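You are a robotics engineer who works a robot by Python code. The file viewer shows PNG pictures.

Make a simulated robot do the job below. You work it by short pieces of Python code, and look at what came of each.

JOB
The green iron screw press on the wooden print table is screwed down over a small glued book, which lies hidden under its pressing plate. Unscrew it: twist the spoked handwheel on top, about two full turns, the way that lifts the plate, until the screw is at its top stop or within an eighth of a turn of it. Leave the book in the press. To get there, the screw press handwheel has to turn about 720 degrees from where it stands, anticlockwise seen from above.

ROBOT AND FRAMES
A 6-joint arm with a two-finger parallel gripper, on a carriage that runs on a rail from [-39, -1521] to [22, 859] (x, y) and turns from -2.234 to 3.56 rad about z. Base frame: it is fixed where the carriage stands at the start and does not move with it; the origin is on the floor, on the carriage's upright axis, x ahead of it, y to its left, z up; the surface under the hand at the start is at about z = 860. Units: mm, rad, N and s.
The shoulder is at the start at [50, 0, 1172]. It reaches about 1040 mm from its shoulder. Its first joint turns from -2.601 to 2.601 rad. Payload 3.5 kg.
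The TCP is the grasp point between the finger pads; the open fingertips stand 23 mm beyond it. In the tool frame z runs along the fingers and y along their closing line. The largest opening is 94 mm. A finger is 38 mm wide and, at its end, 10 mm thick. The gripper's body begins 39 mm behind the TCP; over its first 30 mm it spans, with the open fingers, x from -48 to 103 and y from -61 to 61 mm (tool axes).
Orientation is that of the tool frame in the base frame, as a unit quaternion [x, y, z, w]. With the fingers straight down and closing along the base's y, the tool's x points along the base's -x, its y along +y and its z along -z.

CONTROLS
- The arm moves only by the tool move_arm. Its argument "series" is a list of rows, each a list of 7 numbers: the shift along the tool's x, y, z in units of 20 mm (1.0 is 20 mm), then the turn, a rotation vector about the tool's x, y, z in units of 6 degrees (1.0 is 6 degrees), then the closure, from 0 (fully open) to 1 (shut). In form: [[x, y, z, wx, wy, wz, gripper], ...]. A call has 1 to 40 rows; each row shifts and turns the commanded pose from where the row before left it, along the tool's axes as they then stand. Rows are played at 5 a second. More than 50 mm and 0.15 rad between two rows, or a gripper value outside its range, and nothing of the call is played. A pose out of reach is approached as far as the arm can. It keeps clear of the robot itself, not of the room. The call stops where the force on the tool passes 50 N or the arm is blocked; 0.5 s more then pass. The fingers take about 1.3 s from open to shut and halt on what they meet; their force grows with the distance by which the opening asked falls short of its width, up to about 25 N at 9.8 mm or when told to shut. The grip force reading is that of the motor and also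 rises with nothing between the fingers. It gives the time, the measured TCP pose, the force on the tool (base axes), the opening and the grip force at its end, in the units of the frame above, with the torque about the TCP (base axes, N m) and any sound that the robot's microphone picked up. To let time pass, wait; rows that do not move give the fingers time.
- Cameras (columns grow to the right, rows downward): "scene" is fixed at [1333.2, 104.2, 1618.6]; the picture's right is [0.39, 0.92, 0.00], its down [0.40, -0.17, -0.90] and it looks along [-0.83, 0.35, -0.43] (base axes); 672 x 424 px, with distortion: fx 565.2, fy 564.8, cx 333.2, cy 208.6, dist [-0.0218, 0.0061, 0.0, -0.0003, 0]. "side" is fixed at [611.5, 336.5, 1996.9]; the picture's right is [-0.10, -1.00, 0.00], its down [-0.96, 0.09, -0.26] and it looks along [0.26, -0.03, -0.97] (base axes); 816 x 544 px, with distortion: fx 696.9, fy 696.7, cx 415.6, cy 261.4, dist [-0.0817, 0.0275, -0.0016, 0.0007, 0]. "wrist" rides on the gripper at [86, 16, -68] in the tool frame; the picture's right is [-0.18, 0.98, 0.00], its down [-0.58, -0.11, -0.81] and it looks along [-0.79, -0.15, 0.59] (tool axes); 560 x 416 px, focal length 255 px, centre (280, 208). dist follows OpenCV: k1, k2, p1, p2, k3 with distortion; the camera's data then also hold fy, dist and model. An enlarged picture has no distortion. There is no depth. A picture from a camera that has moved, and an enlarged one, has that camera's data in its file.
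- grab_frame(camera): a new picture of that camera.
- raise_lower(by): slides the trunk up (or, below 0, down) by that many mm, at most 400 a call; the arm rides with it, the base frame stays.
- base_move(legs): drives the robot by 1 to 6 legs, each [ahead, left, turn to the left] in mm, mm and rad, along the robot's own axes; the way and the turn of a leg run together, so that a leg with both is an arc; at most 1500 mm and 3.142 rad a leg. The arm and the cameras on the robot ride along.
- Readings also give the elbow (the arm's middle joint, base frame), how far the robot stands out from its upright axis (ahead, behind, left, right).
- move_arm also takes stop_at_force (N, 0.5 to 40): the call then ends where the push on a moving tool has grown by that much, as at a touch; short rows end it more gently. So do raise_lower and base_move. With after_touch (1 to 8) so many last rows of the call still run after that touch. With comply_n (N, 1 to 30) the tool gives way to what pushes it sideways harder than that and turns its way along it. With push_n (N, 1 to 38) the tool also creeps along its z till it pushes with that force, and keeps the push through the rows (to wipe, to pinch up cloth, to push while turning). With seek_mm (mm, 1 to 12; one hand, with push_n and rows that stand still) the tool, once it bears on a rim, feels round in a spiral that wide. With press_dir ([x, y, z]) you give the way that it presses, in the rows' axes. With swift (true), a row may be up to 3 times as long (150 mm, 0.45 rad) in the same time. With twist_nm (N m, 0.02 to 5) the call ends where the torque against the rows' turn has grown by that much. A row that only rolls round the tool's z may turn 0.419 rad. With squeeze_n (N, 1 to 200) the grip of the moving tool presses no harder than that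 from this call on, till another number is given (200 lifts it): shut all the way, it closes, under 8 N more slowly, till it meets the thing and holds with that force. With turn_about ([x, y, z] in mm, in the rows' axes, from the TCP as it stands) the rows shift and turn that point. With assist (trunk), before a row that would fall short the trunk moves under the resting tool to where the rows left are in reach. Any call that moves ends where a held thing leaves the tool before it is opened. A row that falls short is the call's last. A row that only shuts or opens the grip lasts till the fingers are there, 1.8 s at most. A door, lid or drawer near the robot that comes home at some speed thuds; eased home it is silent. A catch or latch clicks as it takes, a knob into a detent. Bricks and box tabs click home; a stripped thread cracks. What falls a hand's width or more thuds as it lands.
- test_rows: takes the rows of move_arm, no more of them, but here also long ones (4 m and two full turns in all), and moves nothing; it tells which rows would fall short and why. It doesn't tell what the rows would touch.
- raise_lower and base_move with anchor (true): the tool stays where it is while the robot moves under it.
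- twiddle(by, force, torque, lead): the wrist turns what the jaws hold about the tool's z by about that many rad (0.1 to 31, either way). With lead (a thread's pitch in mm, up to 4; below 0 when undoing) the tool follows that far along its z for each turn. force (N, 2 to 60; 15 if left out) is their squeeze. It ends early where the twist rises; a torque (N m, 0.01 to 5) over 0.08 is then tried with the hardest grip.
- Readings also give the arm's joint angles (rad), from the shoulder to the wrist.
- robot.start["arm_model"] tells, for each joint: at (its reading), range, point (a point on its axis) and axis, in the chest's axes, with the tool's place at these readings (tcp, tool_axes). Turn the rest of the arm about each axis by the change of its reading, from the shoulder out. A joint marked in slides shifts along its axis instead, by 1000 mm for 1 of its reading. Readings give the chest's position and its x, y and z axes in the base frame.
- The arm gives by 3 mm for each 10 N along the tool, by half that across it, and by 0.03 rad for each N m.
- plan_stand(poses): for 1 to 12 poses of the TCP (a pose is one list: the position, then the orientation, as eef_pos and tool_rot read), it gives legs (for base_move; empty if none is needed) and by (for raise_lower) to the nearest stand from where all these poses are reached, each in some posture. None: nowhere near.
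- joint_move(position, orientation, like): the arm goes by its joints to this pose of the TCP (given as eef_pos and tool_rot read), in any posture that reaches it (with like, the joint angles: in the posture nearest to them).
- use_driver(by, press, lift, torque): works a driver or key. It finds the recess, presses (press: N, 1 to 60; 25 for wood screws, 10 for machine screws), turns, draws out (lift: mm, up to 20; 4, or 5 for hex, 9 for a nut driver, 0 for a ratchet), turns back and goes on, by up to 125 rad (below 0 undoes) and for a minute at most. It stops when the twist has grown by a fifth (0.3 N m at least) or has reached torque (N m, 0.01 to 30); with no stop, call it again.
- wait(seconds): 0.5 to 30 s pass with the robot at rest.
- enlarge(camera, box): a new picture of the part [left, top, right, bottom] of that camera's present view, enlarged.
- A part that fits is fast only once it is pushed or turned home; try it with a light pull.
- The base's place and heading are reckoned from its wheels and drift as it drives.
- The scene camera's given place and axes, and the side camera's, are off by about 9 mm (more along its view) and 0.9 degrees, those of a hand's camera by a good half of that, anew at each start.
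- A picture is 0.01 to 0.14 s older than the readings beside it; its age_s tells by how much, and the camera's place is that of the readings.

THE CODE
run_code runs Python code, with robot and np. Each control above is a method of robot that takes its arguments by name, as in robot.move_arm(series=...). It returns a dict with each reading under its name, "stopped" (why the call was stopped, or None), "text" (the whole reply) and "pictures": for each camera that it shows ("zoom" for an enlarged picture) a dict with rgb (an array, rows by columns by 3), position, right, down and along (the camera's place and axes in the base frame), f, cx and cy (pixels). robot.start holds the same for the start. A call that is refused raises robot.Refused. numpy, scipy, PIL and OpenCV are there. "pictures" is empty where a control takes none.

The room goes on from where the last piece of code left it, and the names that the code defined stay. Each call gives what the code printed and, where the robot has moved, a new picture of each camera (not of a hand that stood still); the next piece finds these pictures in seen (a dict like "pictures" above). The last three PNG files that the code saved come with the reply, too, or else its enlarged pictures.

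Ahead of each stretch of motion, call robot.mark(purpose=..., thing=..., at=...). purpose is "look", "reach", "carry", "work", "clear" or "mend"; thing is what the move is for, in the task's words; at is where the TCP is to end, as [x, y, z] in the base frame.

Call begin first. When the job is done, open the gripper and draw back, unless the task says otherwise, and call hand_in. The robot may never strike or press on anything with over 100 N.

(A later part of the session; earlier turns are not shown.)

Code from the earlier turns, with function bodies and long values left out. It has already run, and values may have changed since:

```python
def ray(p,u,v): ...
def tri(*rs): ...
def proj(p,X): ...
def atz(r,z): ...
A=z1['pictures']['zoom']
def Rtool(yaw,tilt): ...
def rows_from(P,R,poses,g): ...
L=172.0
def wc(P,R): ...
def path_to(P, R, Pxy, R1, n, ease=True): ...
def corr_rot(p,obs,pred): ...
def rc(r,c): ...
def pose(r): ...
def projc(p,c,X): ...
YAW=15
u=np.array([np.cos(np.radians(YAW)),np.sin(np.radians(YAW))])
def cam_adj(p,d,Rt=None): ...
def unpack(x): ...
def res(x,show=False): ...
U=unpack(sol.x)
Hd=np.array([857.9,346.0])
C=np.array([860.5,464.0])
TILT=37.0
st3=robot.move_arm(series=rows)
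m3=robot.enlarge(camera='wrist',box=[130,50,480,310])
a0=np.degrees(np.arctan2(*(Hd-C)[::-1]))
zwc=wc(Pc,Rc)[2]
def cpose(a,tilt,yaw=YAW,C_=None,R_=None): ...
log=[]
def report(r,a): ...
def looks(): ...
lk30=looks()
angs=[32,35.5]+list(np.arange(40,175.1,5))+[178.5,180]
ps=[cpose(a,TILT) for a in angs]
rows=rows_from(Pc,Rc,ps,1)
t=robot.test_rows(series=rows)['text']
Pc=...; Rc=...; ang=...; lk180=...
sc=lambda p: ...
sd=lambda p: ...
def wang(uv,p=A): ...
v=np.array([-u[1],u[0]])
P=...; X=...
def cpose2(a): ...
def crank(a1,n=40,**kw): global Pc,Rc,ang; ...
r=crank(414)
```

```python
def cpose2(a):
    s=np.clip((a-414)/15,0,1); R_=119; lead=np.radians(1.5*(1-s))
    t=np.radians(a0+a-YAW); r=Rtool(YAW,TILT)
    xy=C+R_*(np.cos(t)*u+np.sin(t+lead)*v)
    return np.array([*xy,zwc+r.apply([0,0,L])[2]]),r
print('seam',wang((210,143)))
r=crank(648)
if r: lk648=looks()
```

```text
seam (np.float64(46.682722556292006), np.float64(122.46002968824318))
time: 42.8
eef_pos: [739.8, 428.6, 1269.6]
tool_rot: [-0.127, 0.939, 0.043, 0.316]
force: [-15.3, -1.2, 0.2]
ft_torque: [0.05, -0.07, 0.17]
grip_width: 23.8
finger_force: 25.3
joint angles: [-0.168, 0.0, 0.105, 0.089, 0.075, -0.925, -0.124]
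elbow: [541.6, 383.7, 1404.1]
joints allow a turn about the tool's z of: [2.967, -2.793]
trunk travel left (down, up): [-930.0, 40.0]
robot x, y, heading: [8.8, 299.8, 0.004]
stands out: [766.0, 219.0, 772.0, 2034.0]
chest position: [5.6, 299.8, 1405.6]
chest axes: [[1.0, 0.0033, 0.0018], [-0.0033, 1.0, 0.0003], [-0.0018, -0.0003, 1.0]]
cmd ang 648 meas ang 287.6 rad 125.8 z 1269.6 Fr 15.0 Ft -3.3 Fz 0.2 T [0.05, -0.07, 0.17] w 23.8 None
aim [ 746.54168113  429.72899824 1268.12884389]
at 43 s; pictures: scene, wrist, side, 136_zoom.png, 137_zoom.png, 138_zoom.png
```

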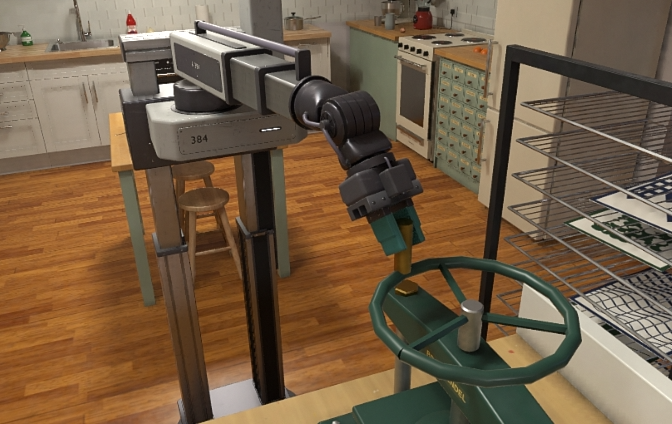

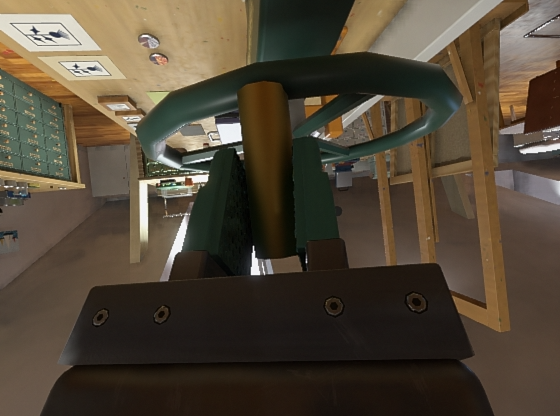

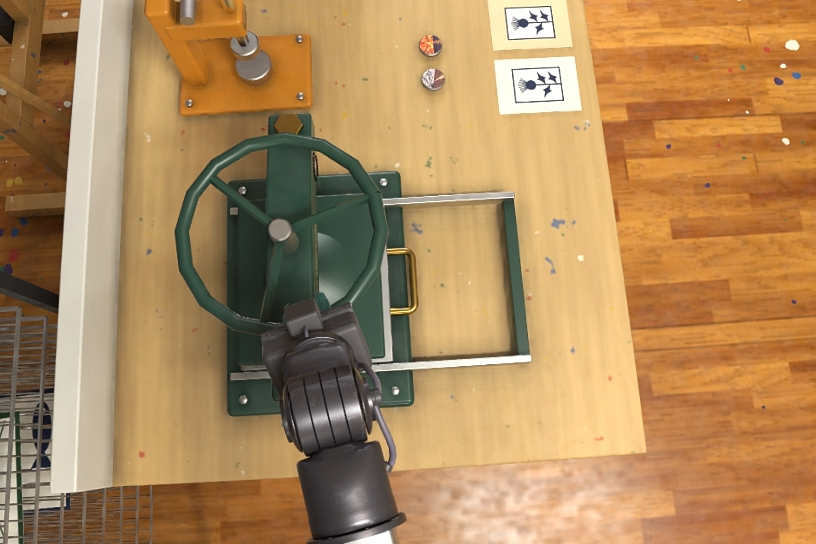

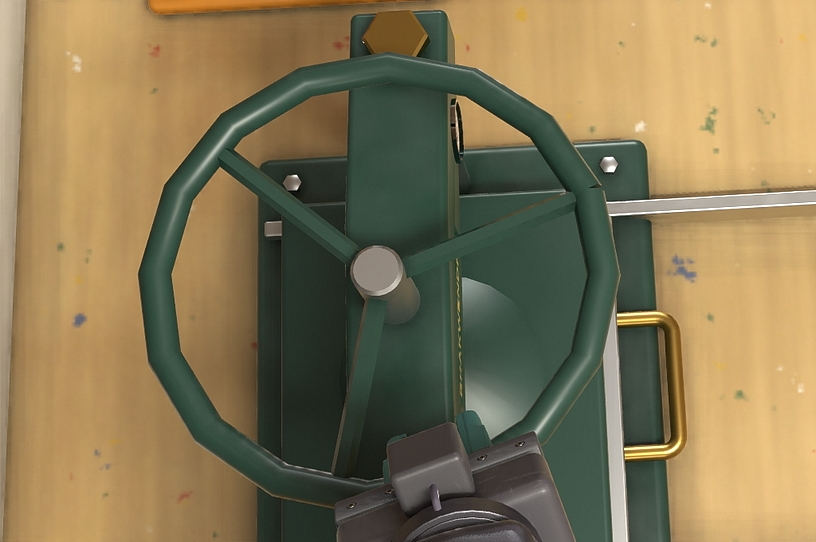

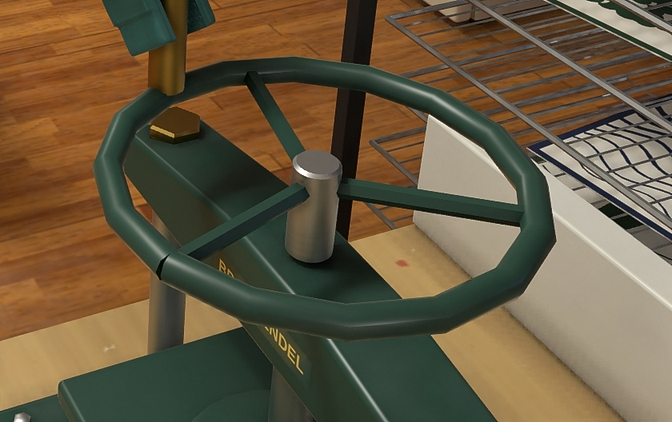

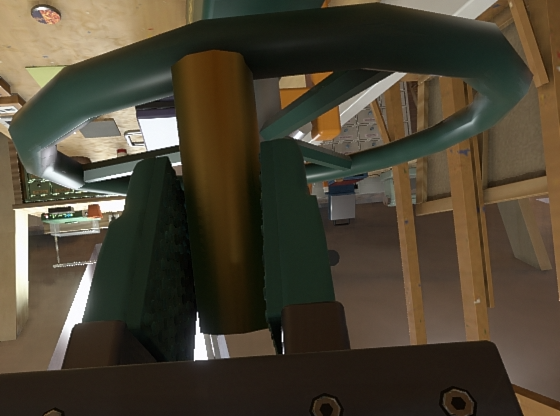

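```python
print('seam',wang((588,190)))
r=crank(728,n=32,stop_at_force=14)
if r: lk728=looks()
```

```text
seam (np.float64(-71.04475537048602), np.float64(119.52960146719084))
time: 45.2
eef_pos: [760.7, 395.5, 1268.9]
tool_rot: [-0.123, 0.939, 0.041, 0.319]
force: [1.9, -3.3, 9.1]
ft_torque: [0.01, 0.05, -0.27]
grip_width: 23.8
finger_force: 24.8
joint angles: [-0.108, 0.0, 0.112, 0.096, 0.113, -0.925, -0.188]
elbow: [558.9, 358.0, 1406.3]
joints allow a turn about the tool's z of: [3.142, -2.793]
trunk travel left (down, up): [-930.0, 40.0]
robot x, y, heading: [8.8, 299.8, 0.004]
stands out: [786.0, 219.0, 772.0, 2034.0]
chest position: [7.7, 300.3, 1404.6]
chest axes: [[1.0, 0.0032, 0.0006], [-0.0032, 1.0, 0.0004], [-0.0006, -0.0004, 1.0]]
stopped in row 9: the force on the tool changed by as much as was asked; the commanded pose now lies on the row's line, as far along as the tool got
cmd ang 728 meas ang 305.7 rad 121.0 z 1268.9 Fr 3.5 Ft 1.5 Fz 9.1 T [0.01, 0.05, -0.27] w 23.8 stopped in row 9: the force on the tool changed by as much as was asked; the commanded pose now lies on the row's line, as far along as the tool got
aim [ 874.46169383  345.82186706 1268.12884389]
at 45 s; pictures: scene, wrist, side, 142_zoom.png, 143_zoom.png, 144_zoom.png
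```

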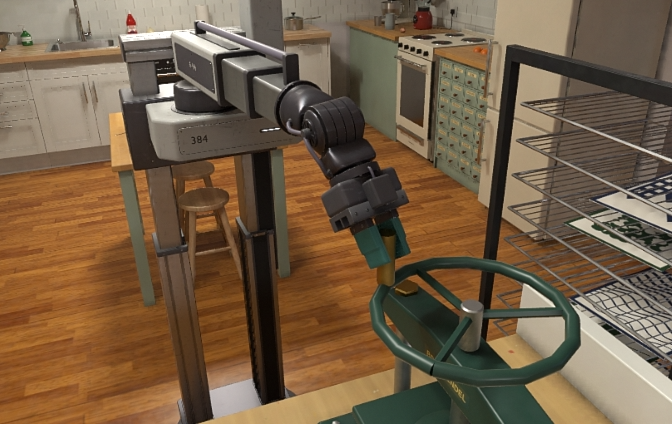

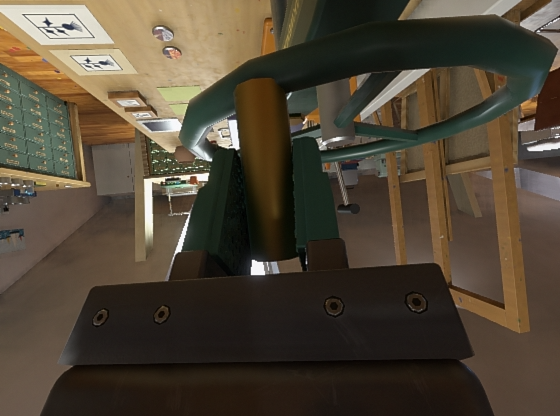

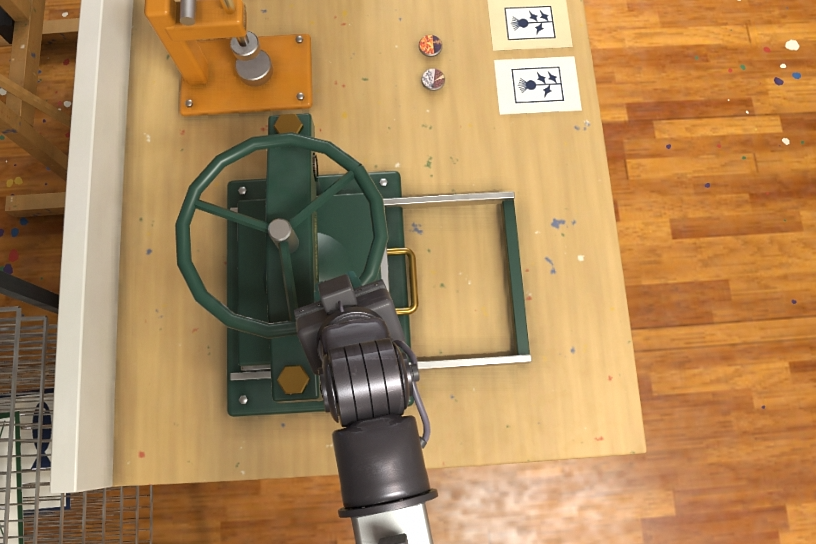

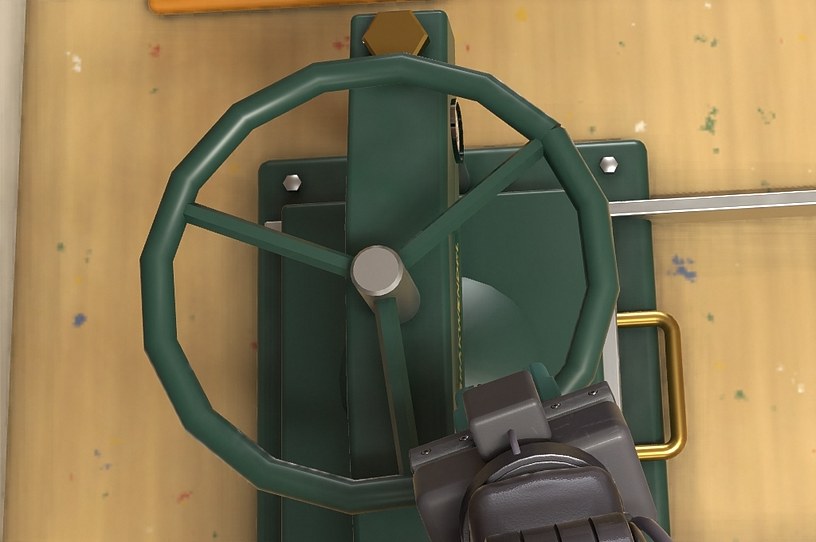

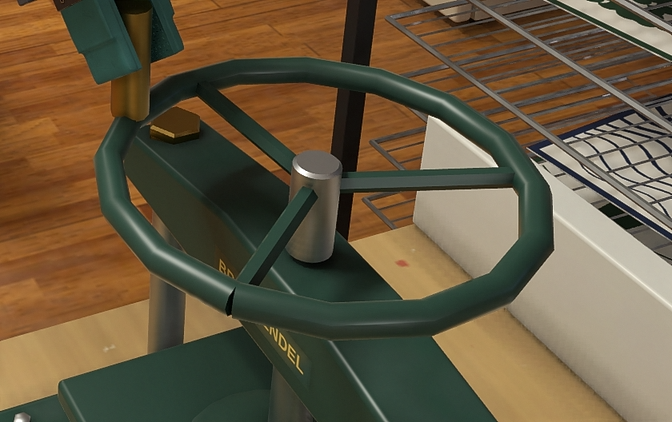

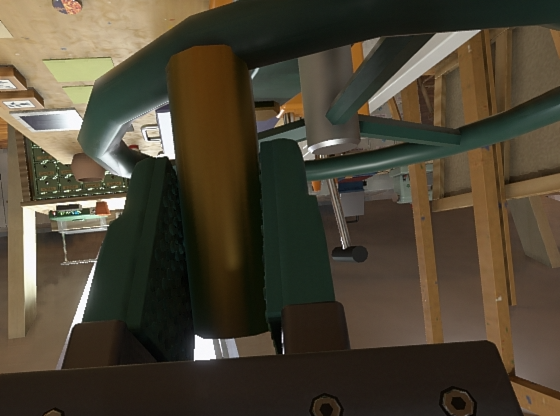

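```python
print('seam',wang((549,134)))
ang=665.7; Pc,Rc=cpose2(ang)
r=crank(728,n=25,stop_at_force=20)
if r: lk728=looks()
```

```text
seam (np.float64(-52.32773264322111), np.float64(119.26319164446261))
time: 46.7
eef_pos: [768.8, 387.4, 1269.7]
tool_rot: [-0.123, 0.939, 0.041, 0.319]
force: [4.3, -1.4, 11.6]
ft_torque: [-0.02, 0.07, -0.2]
grip_width: 23.8
finger_force: 24.5
joint angles: [-0.094, 0.0, 0.113, 0.098, 0.124, -0.927, -0.206]
elbow: [566.6, 350.1, 1406.6]
joints allow a turn about the tool's z of: [3.142, -2.793]
trunk travel left (down, up): [-930.0, 40.0]
robot x, y, heading: [8.8, 299.8, 0.004]
stands out: [793.0, 219.0, 772.0, 2034.0]
chest position: [8.0, 300.6, 1404.8]
chest axes: [[1.0, 0.0034, 0.0004], [-0.0034, 1.0, 0.0002], [-0.0004, -0.0002, 1.0]]
stopped in row 4: the force on the tool changed by as much as was asked; the commanded pose now lies on the row's line, as far along as the tool got
cmd ang 728 meas ang 311.1 rad 119.5 z 1269.7 Fr 1.9 Ft 4.1 Fz 11.6 T [-0.02, 0.07, -0.2] w 23.8 stopped in row 4: the force on the tool changed by as much as was asked; the commanded pose now lies on the row's line, as far along as the tool got
aim [ 874.46169383  345.82186706 1268.12884389]
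at 47 s; pictures: scene, wrist, side, 148_zoom.png, 149_zoom.png, 150_zoom.png
```

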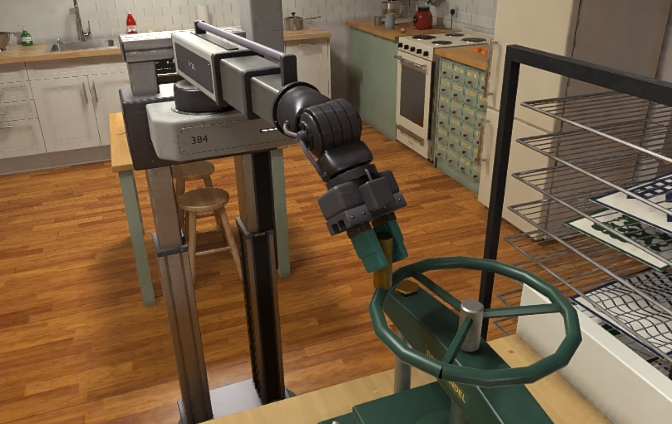

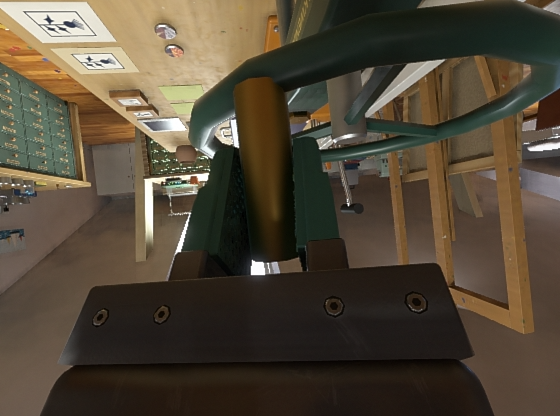

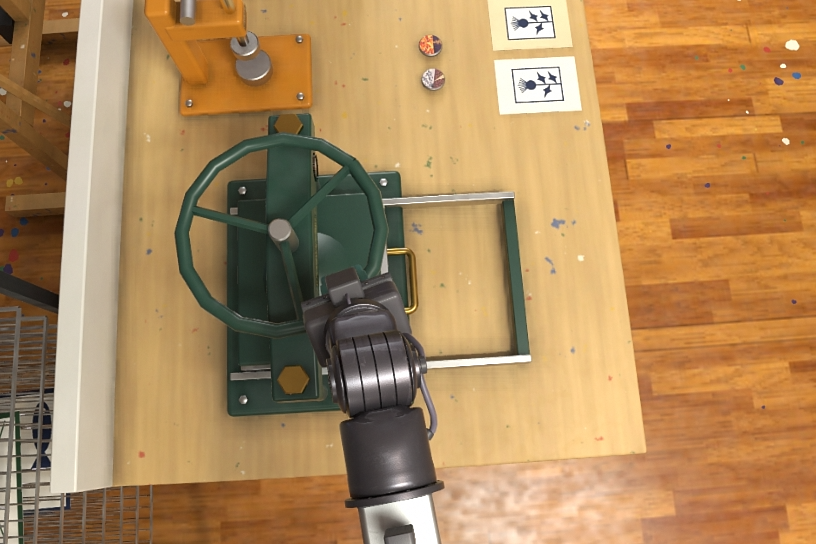

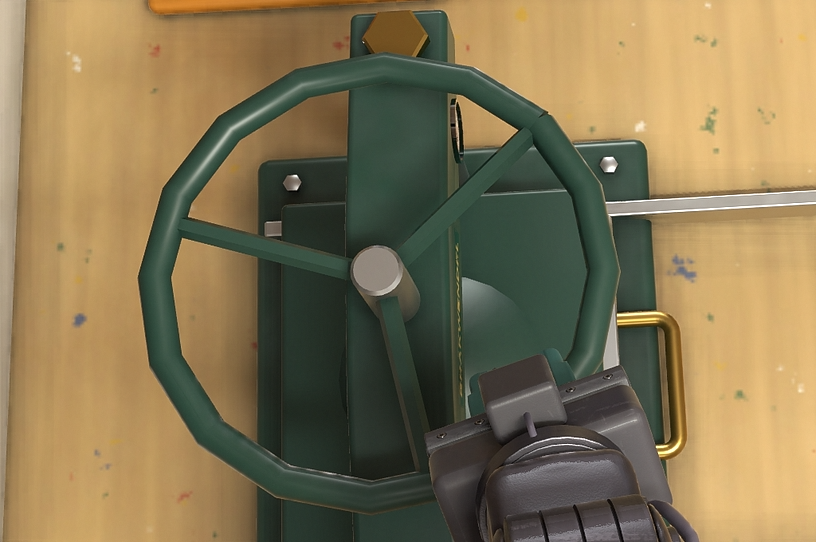

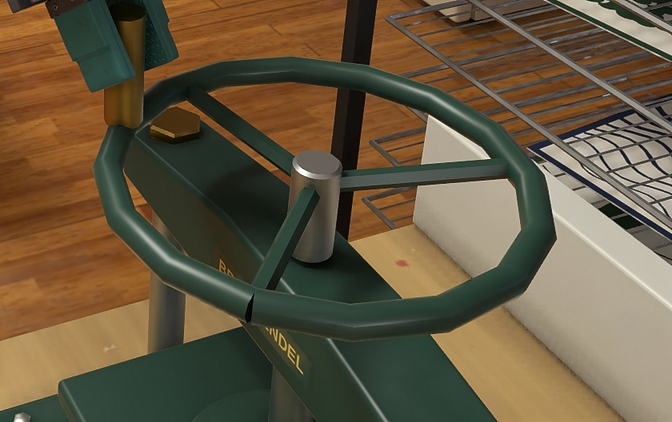

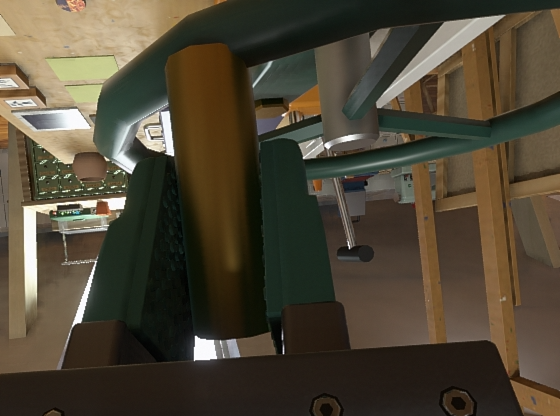

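```python
print('seam',wang((536,121)))
ang=671.1; Pc,Rc=cpose2(ang)
r=crank(728,n=23,stop_at_force=30,squeeze_n=15)
if r: lk728=looks()
```

```text
seam (np.float64(-47.305259326715635), np.float64(119.56419432303316))
time: 52.1
eef_pos: [864.7, 348.3, 1271.2]
tool_rot: [-0.126, 0.939, 0.042, 0.317]
force: [-17.0, 4.2, 0.1]
ft_torque: [0.1, -0.12, -0.02]
grip_width: 23.8
finger_force: 14.6
joint angles: [-0.024, 0.0, 0.162, 0.147, 0.178, -0.944, -0.297]
elbow: [668.2, 320.1, 1403.1]
joints allow a turn about the tool's z of: [3.316, -2.618]
trunk travel left (down, up): [-930.0, 40.0]
robot x, y, heading: [8.8, 299.9, 0.004]
stands out: [890.0, 219.0, 772.0, 2034.0]
chest position: [5.4, 301.2, 1406.4]
chest axes: [[1.0, 0.0039, 0.0017], [-0.0039, 1.0, -0.0004], [-0.0017, 0.0004, 1.0]]
cmd ang 728 meas ang 3.3 rad 115.8 z 1271.2 Fr -6.2 Ft -16.4 Fz 0.1 T [0.1, -0.12, -0.02] w 23.8 None
aim [ 874.46169383  345.82186706 1268.12884389]
at 52 s; pictures: scene, wrist, side, 154_zoom.png, 155_zoom.png, 156_zoom.png
```

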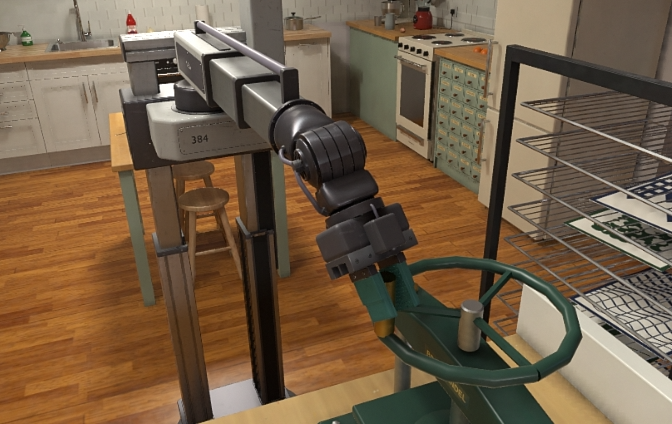

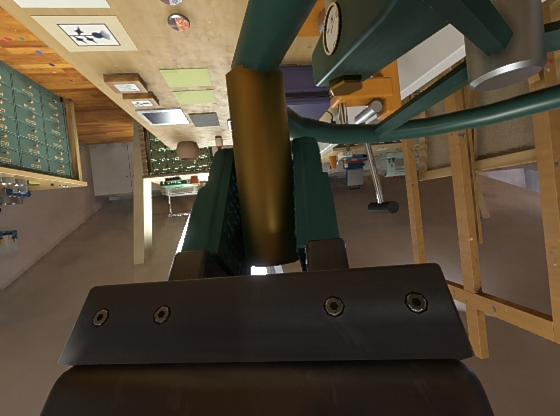

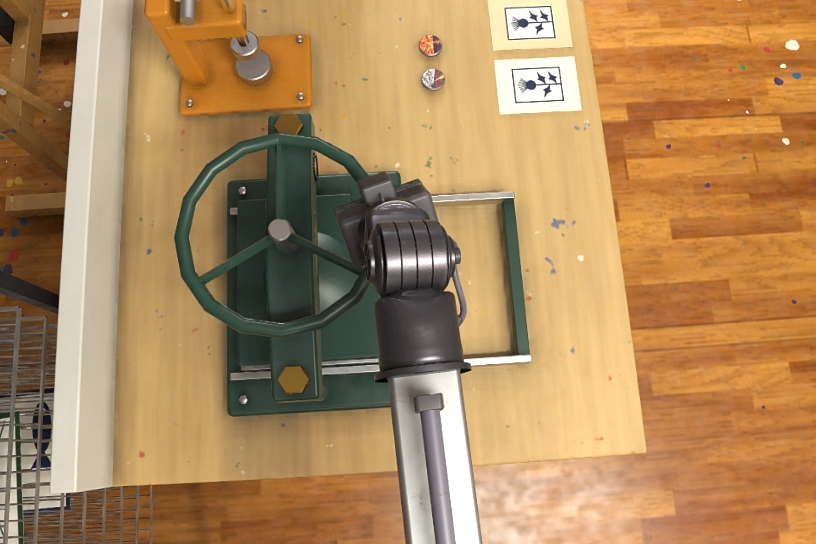

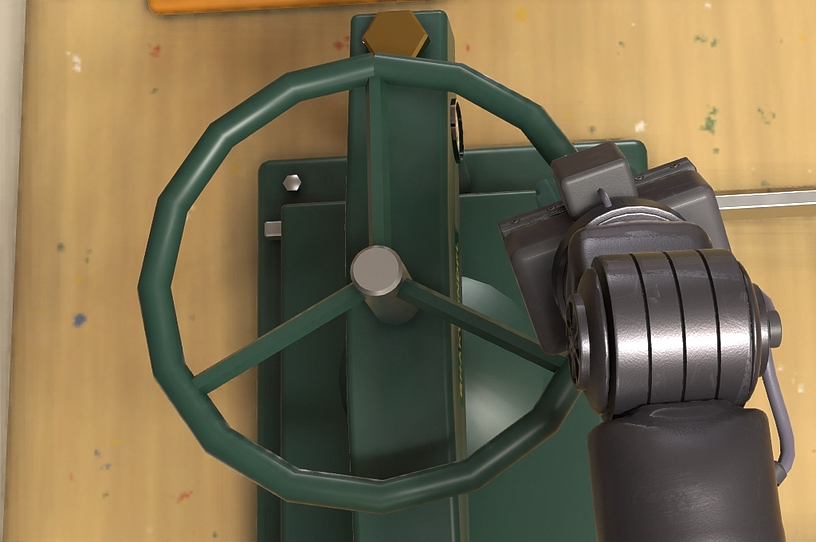

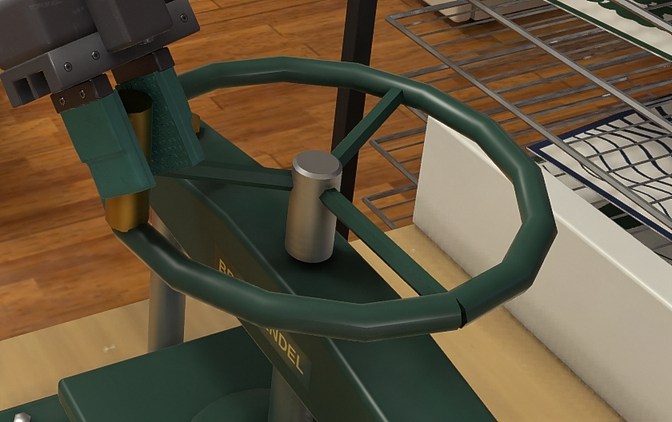

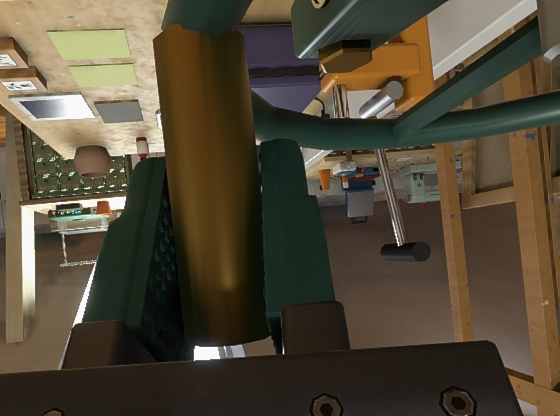

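```python
Pa=Pc+np.array([-6.0,1.0,0])
ps=[(Pa,Rc),(Pa,Rc)]+path_to(Pa,Rc,Hd-150*u,Rc,12)
g=[0.6,0.4]+list(np.linspace(0.35,0,12))
rows=rows_from(Pc,Rc,ps,g)
print(robot.test_rows(series=rows)['text'])
robot.mark(purpose='clear',thing='screw press handwheel',at=[float(x) for x in ps[-1][0]])
r=robot.move_arm(series=rows); print(r['text']); Pc,Rc=ps[-1]
e1=robot.enlarge(camera='side',box=[160,110,430,350])
e2=robot.enlarge(camera='scene',box=[350,230,610,424])
e3=robot.enlarge(camera='scene',box=[300,330,560,424])
```

```text
every row is in reach
time: 55.8
eef_pos: [711.6, 308.9, 1268.5]
tool_rot: [-0.125, 0.939, 0.042, 0.317]
force: [0.1, 0.0, 0.1]
ft_torque: [0.01, 0.01, 0.02]
grip_width: 93.7
finger_force: 0.1
joint angles: [0.038, 0.0, 0.084, 0.07, 0.22, -0.953, -0.372]
elbow: [509.1, 283.7, 1402.0]
joints allow a turn about the tool's z of: [3.316, -2.618]
trunk travel left (down, up): [-930.0, 40.0]
robot x, y, heading: [8.8, 299.8, 0.004]
stands out: [745.0, 218.0, 772.0, 2034.0]
chest position: [7.3, 300.0, 1405.3]
chest axes: [[1.0, 0.0037, 0.0], [-0.0037, 1.0, 0.0], [0.0, 0.0, 1.0]]
at 56 s; pictures: scene, wrist, side, 160_zoom.png, 161_zoom.png, 162_zoom.png
```

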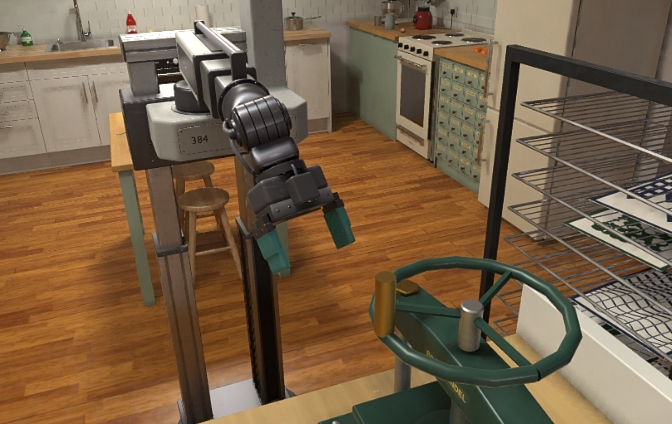

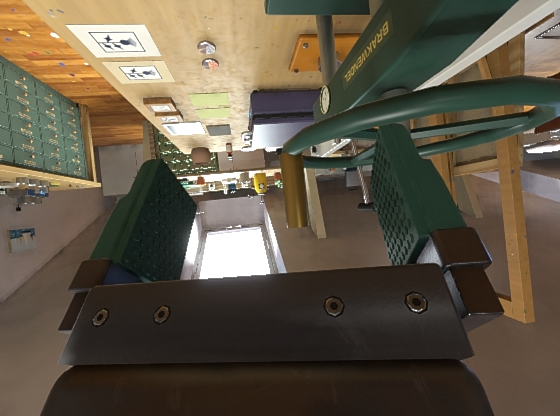

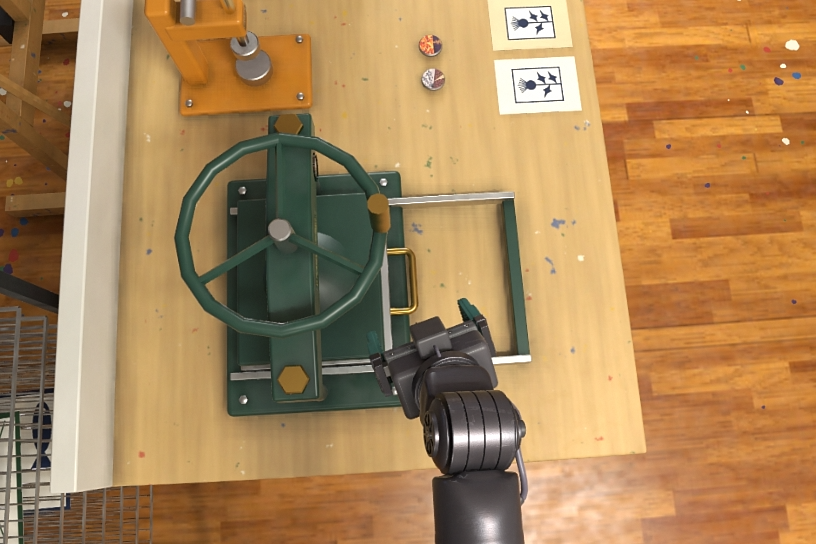

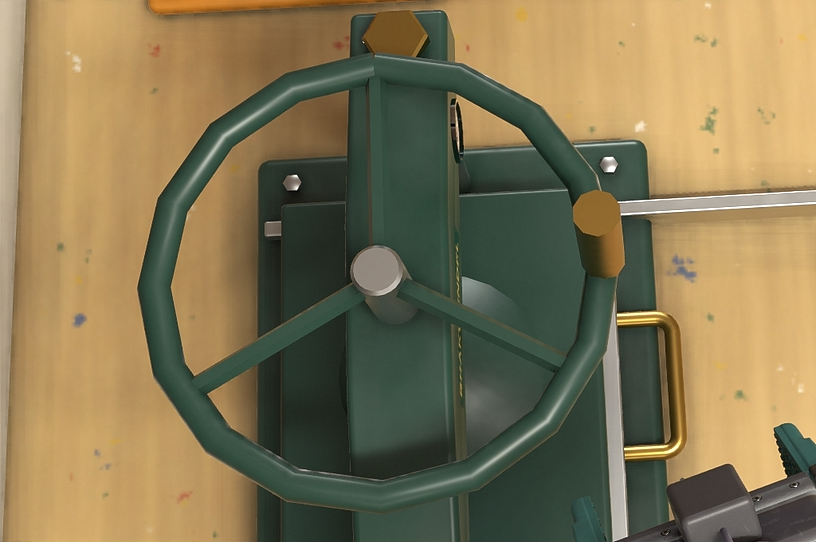

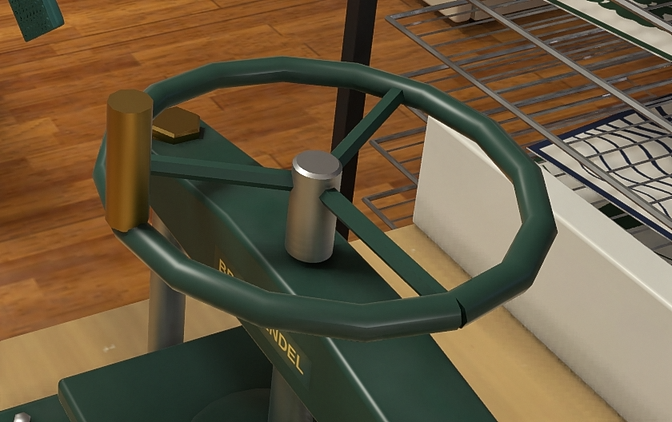

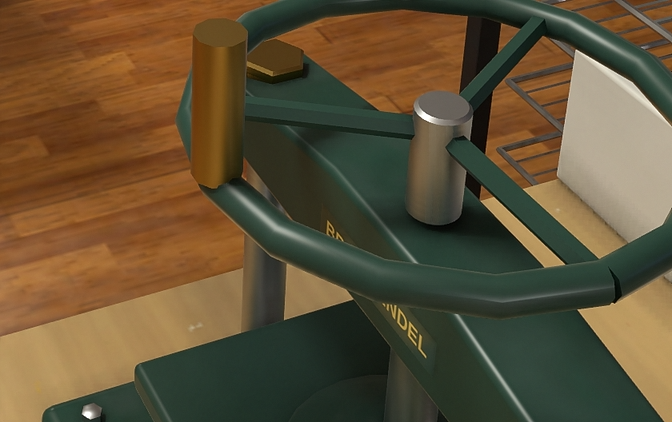

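Request:
hand_in()

```text
Handed in.
```

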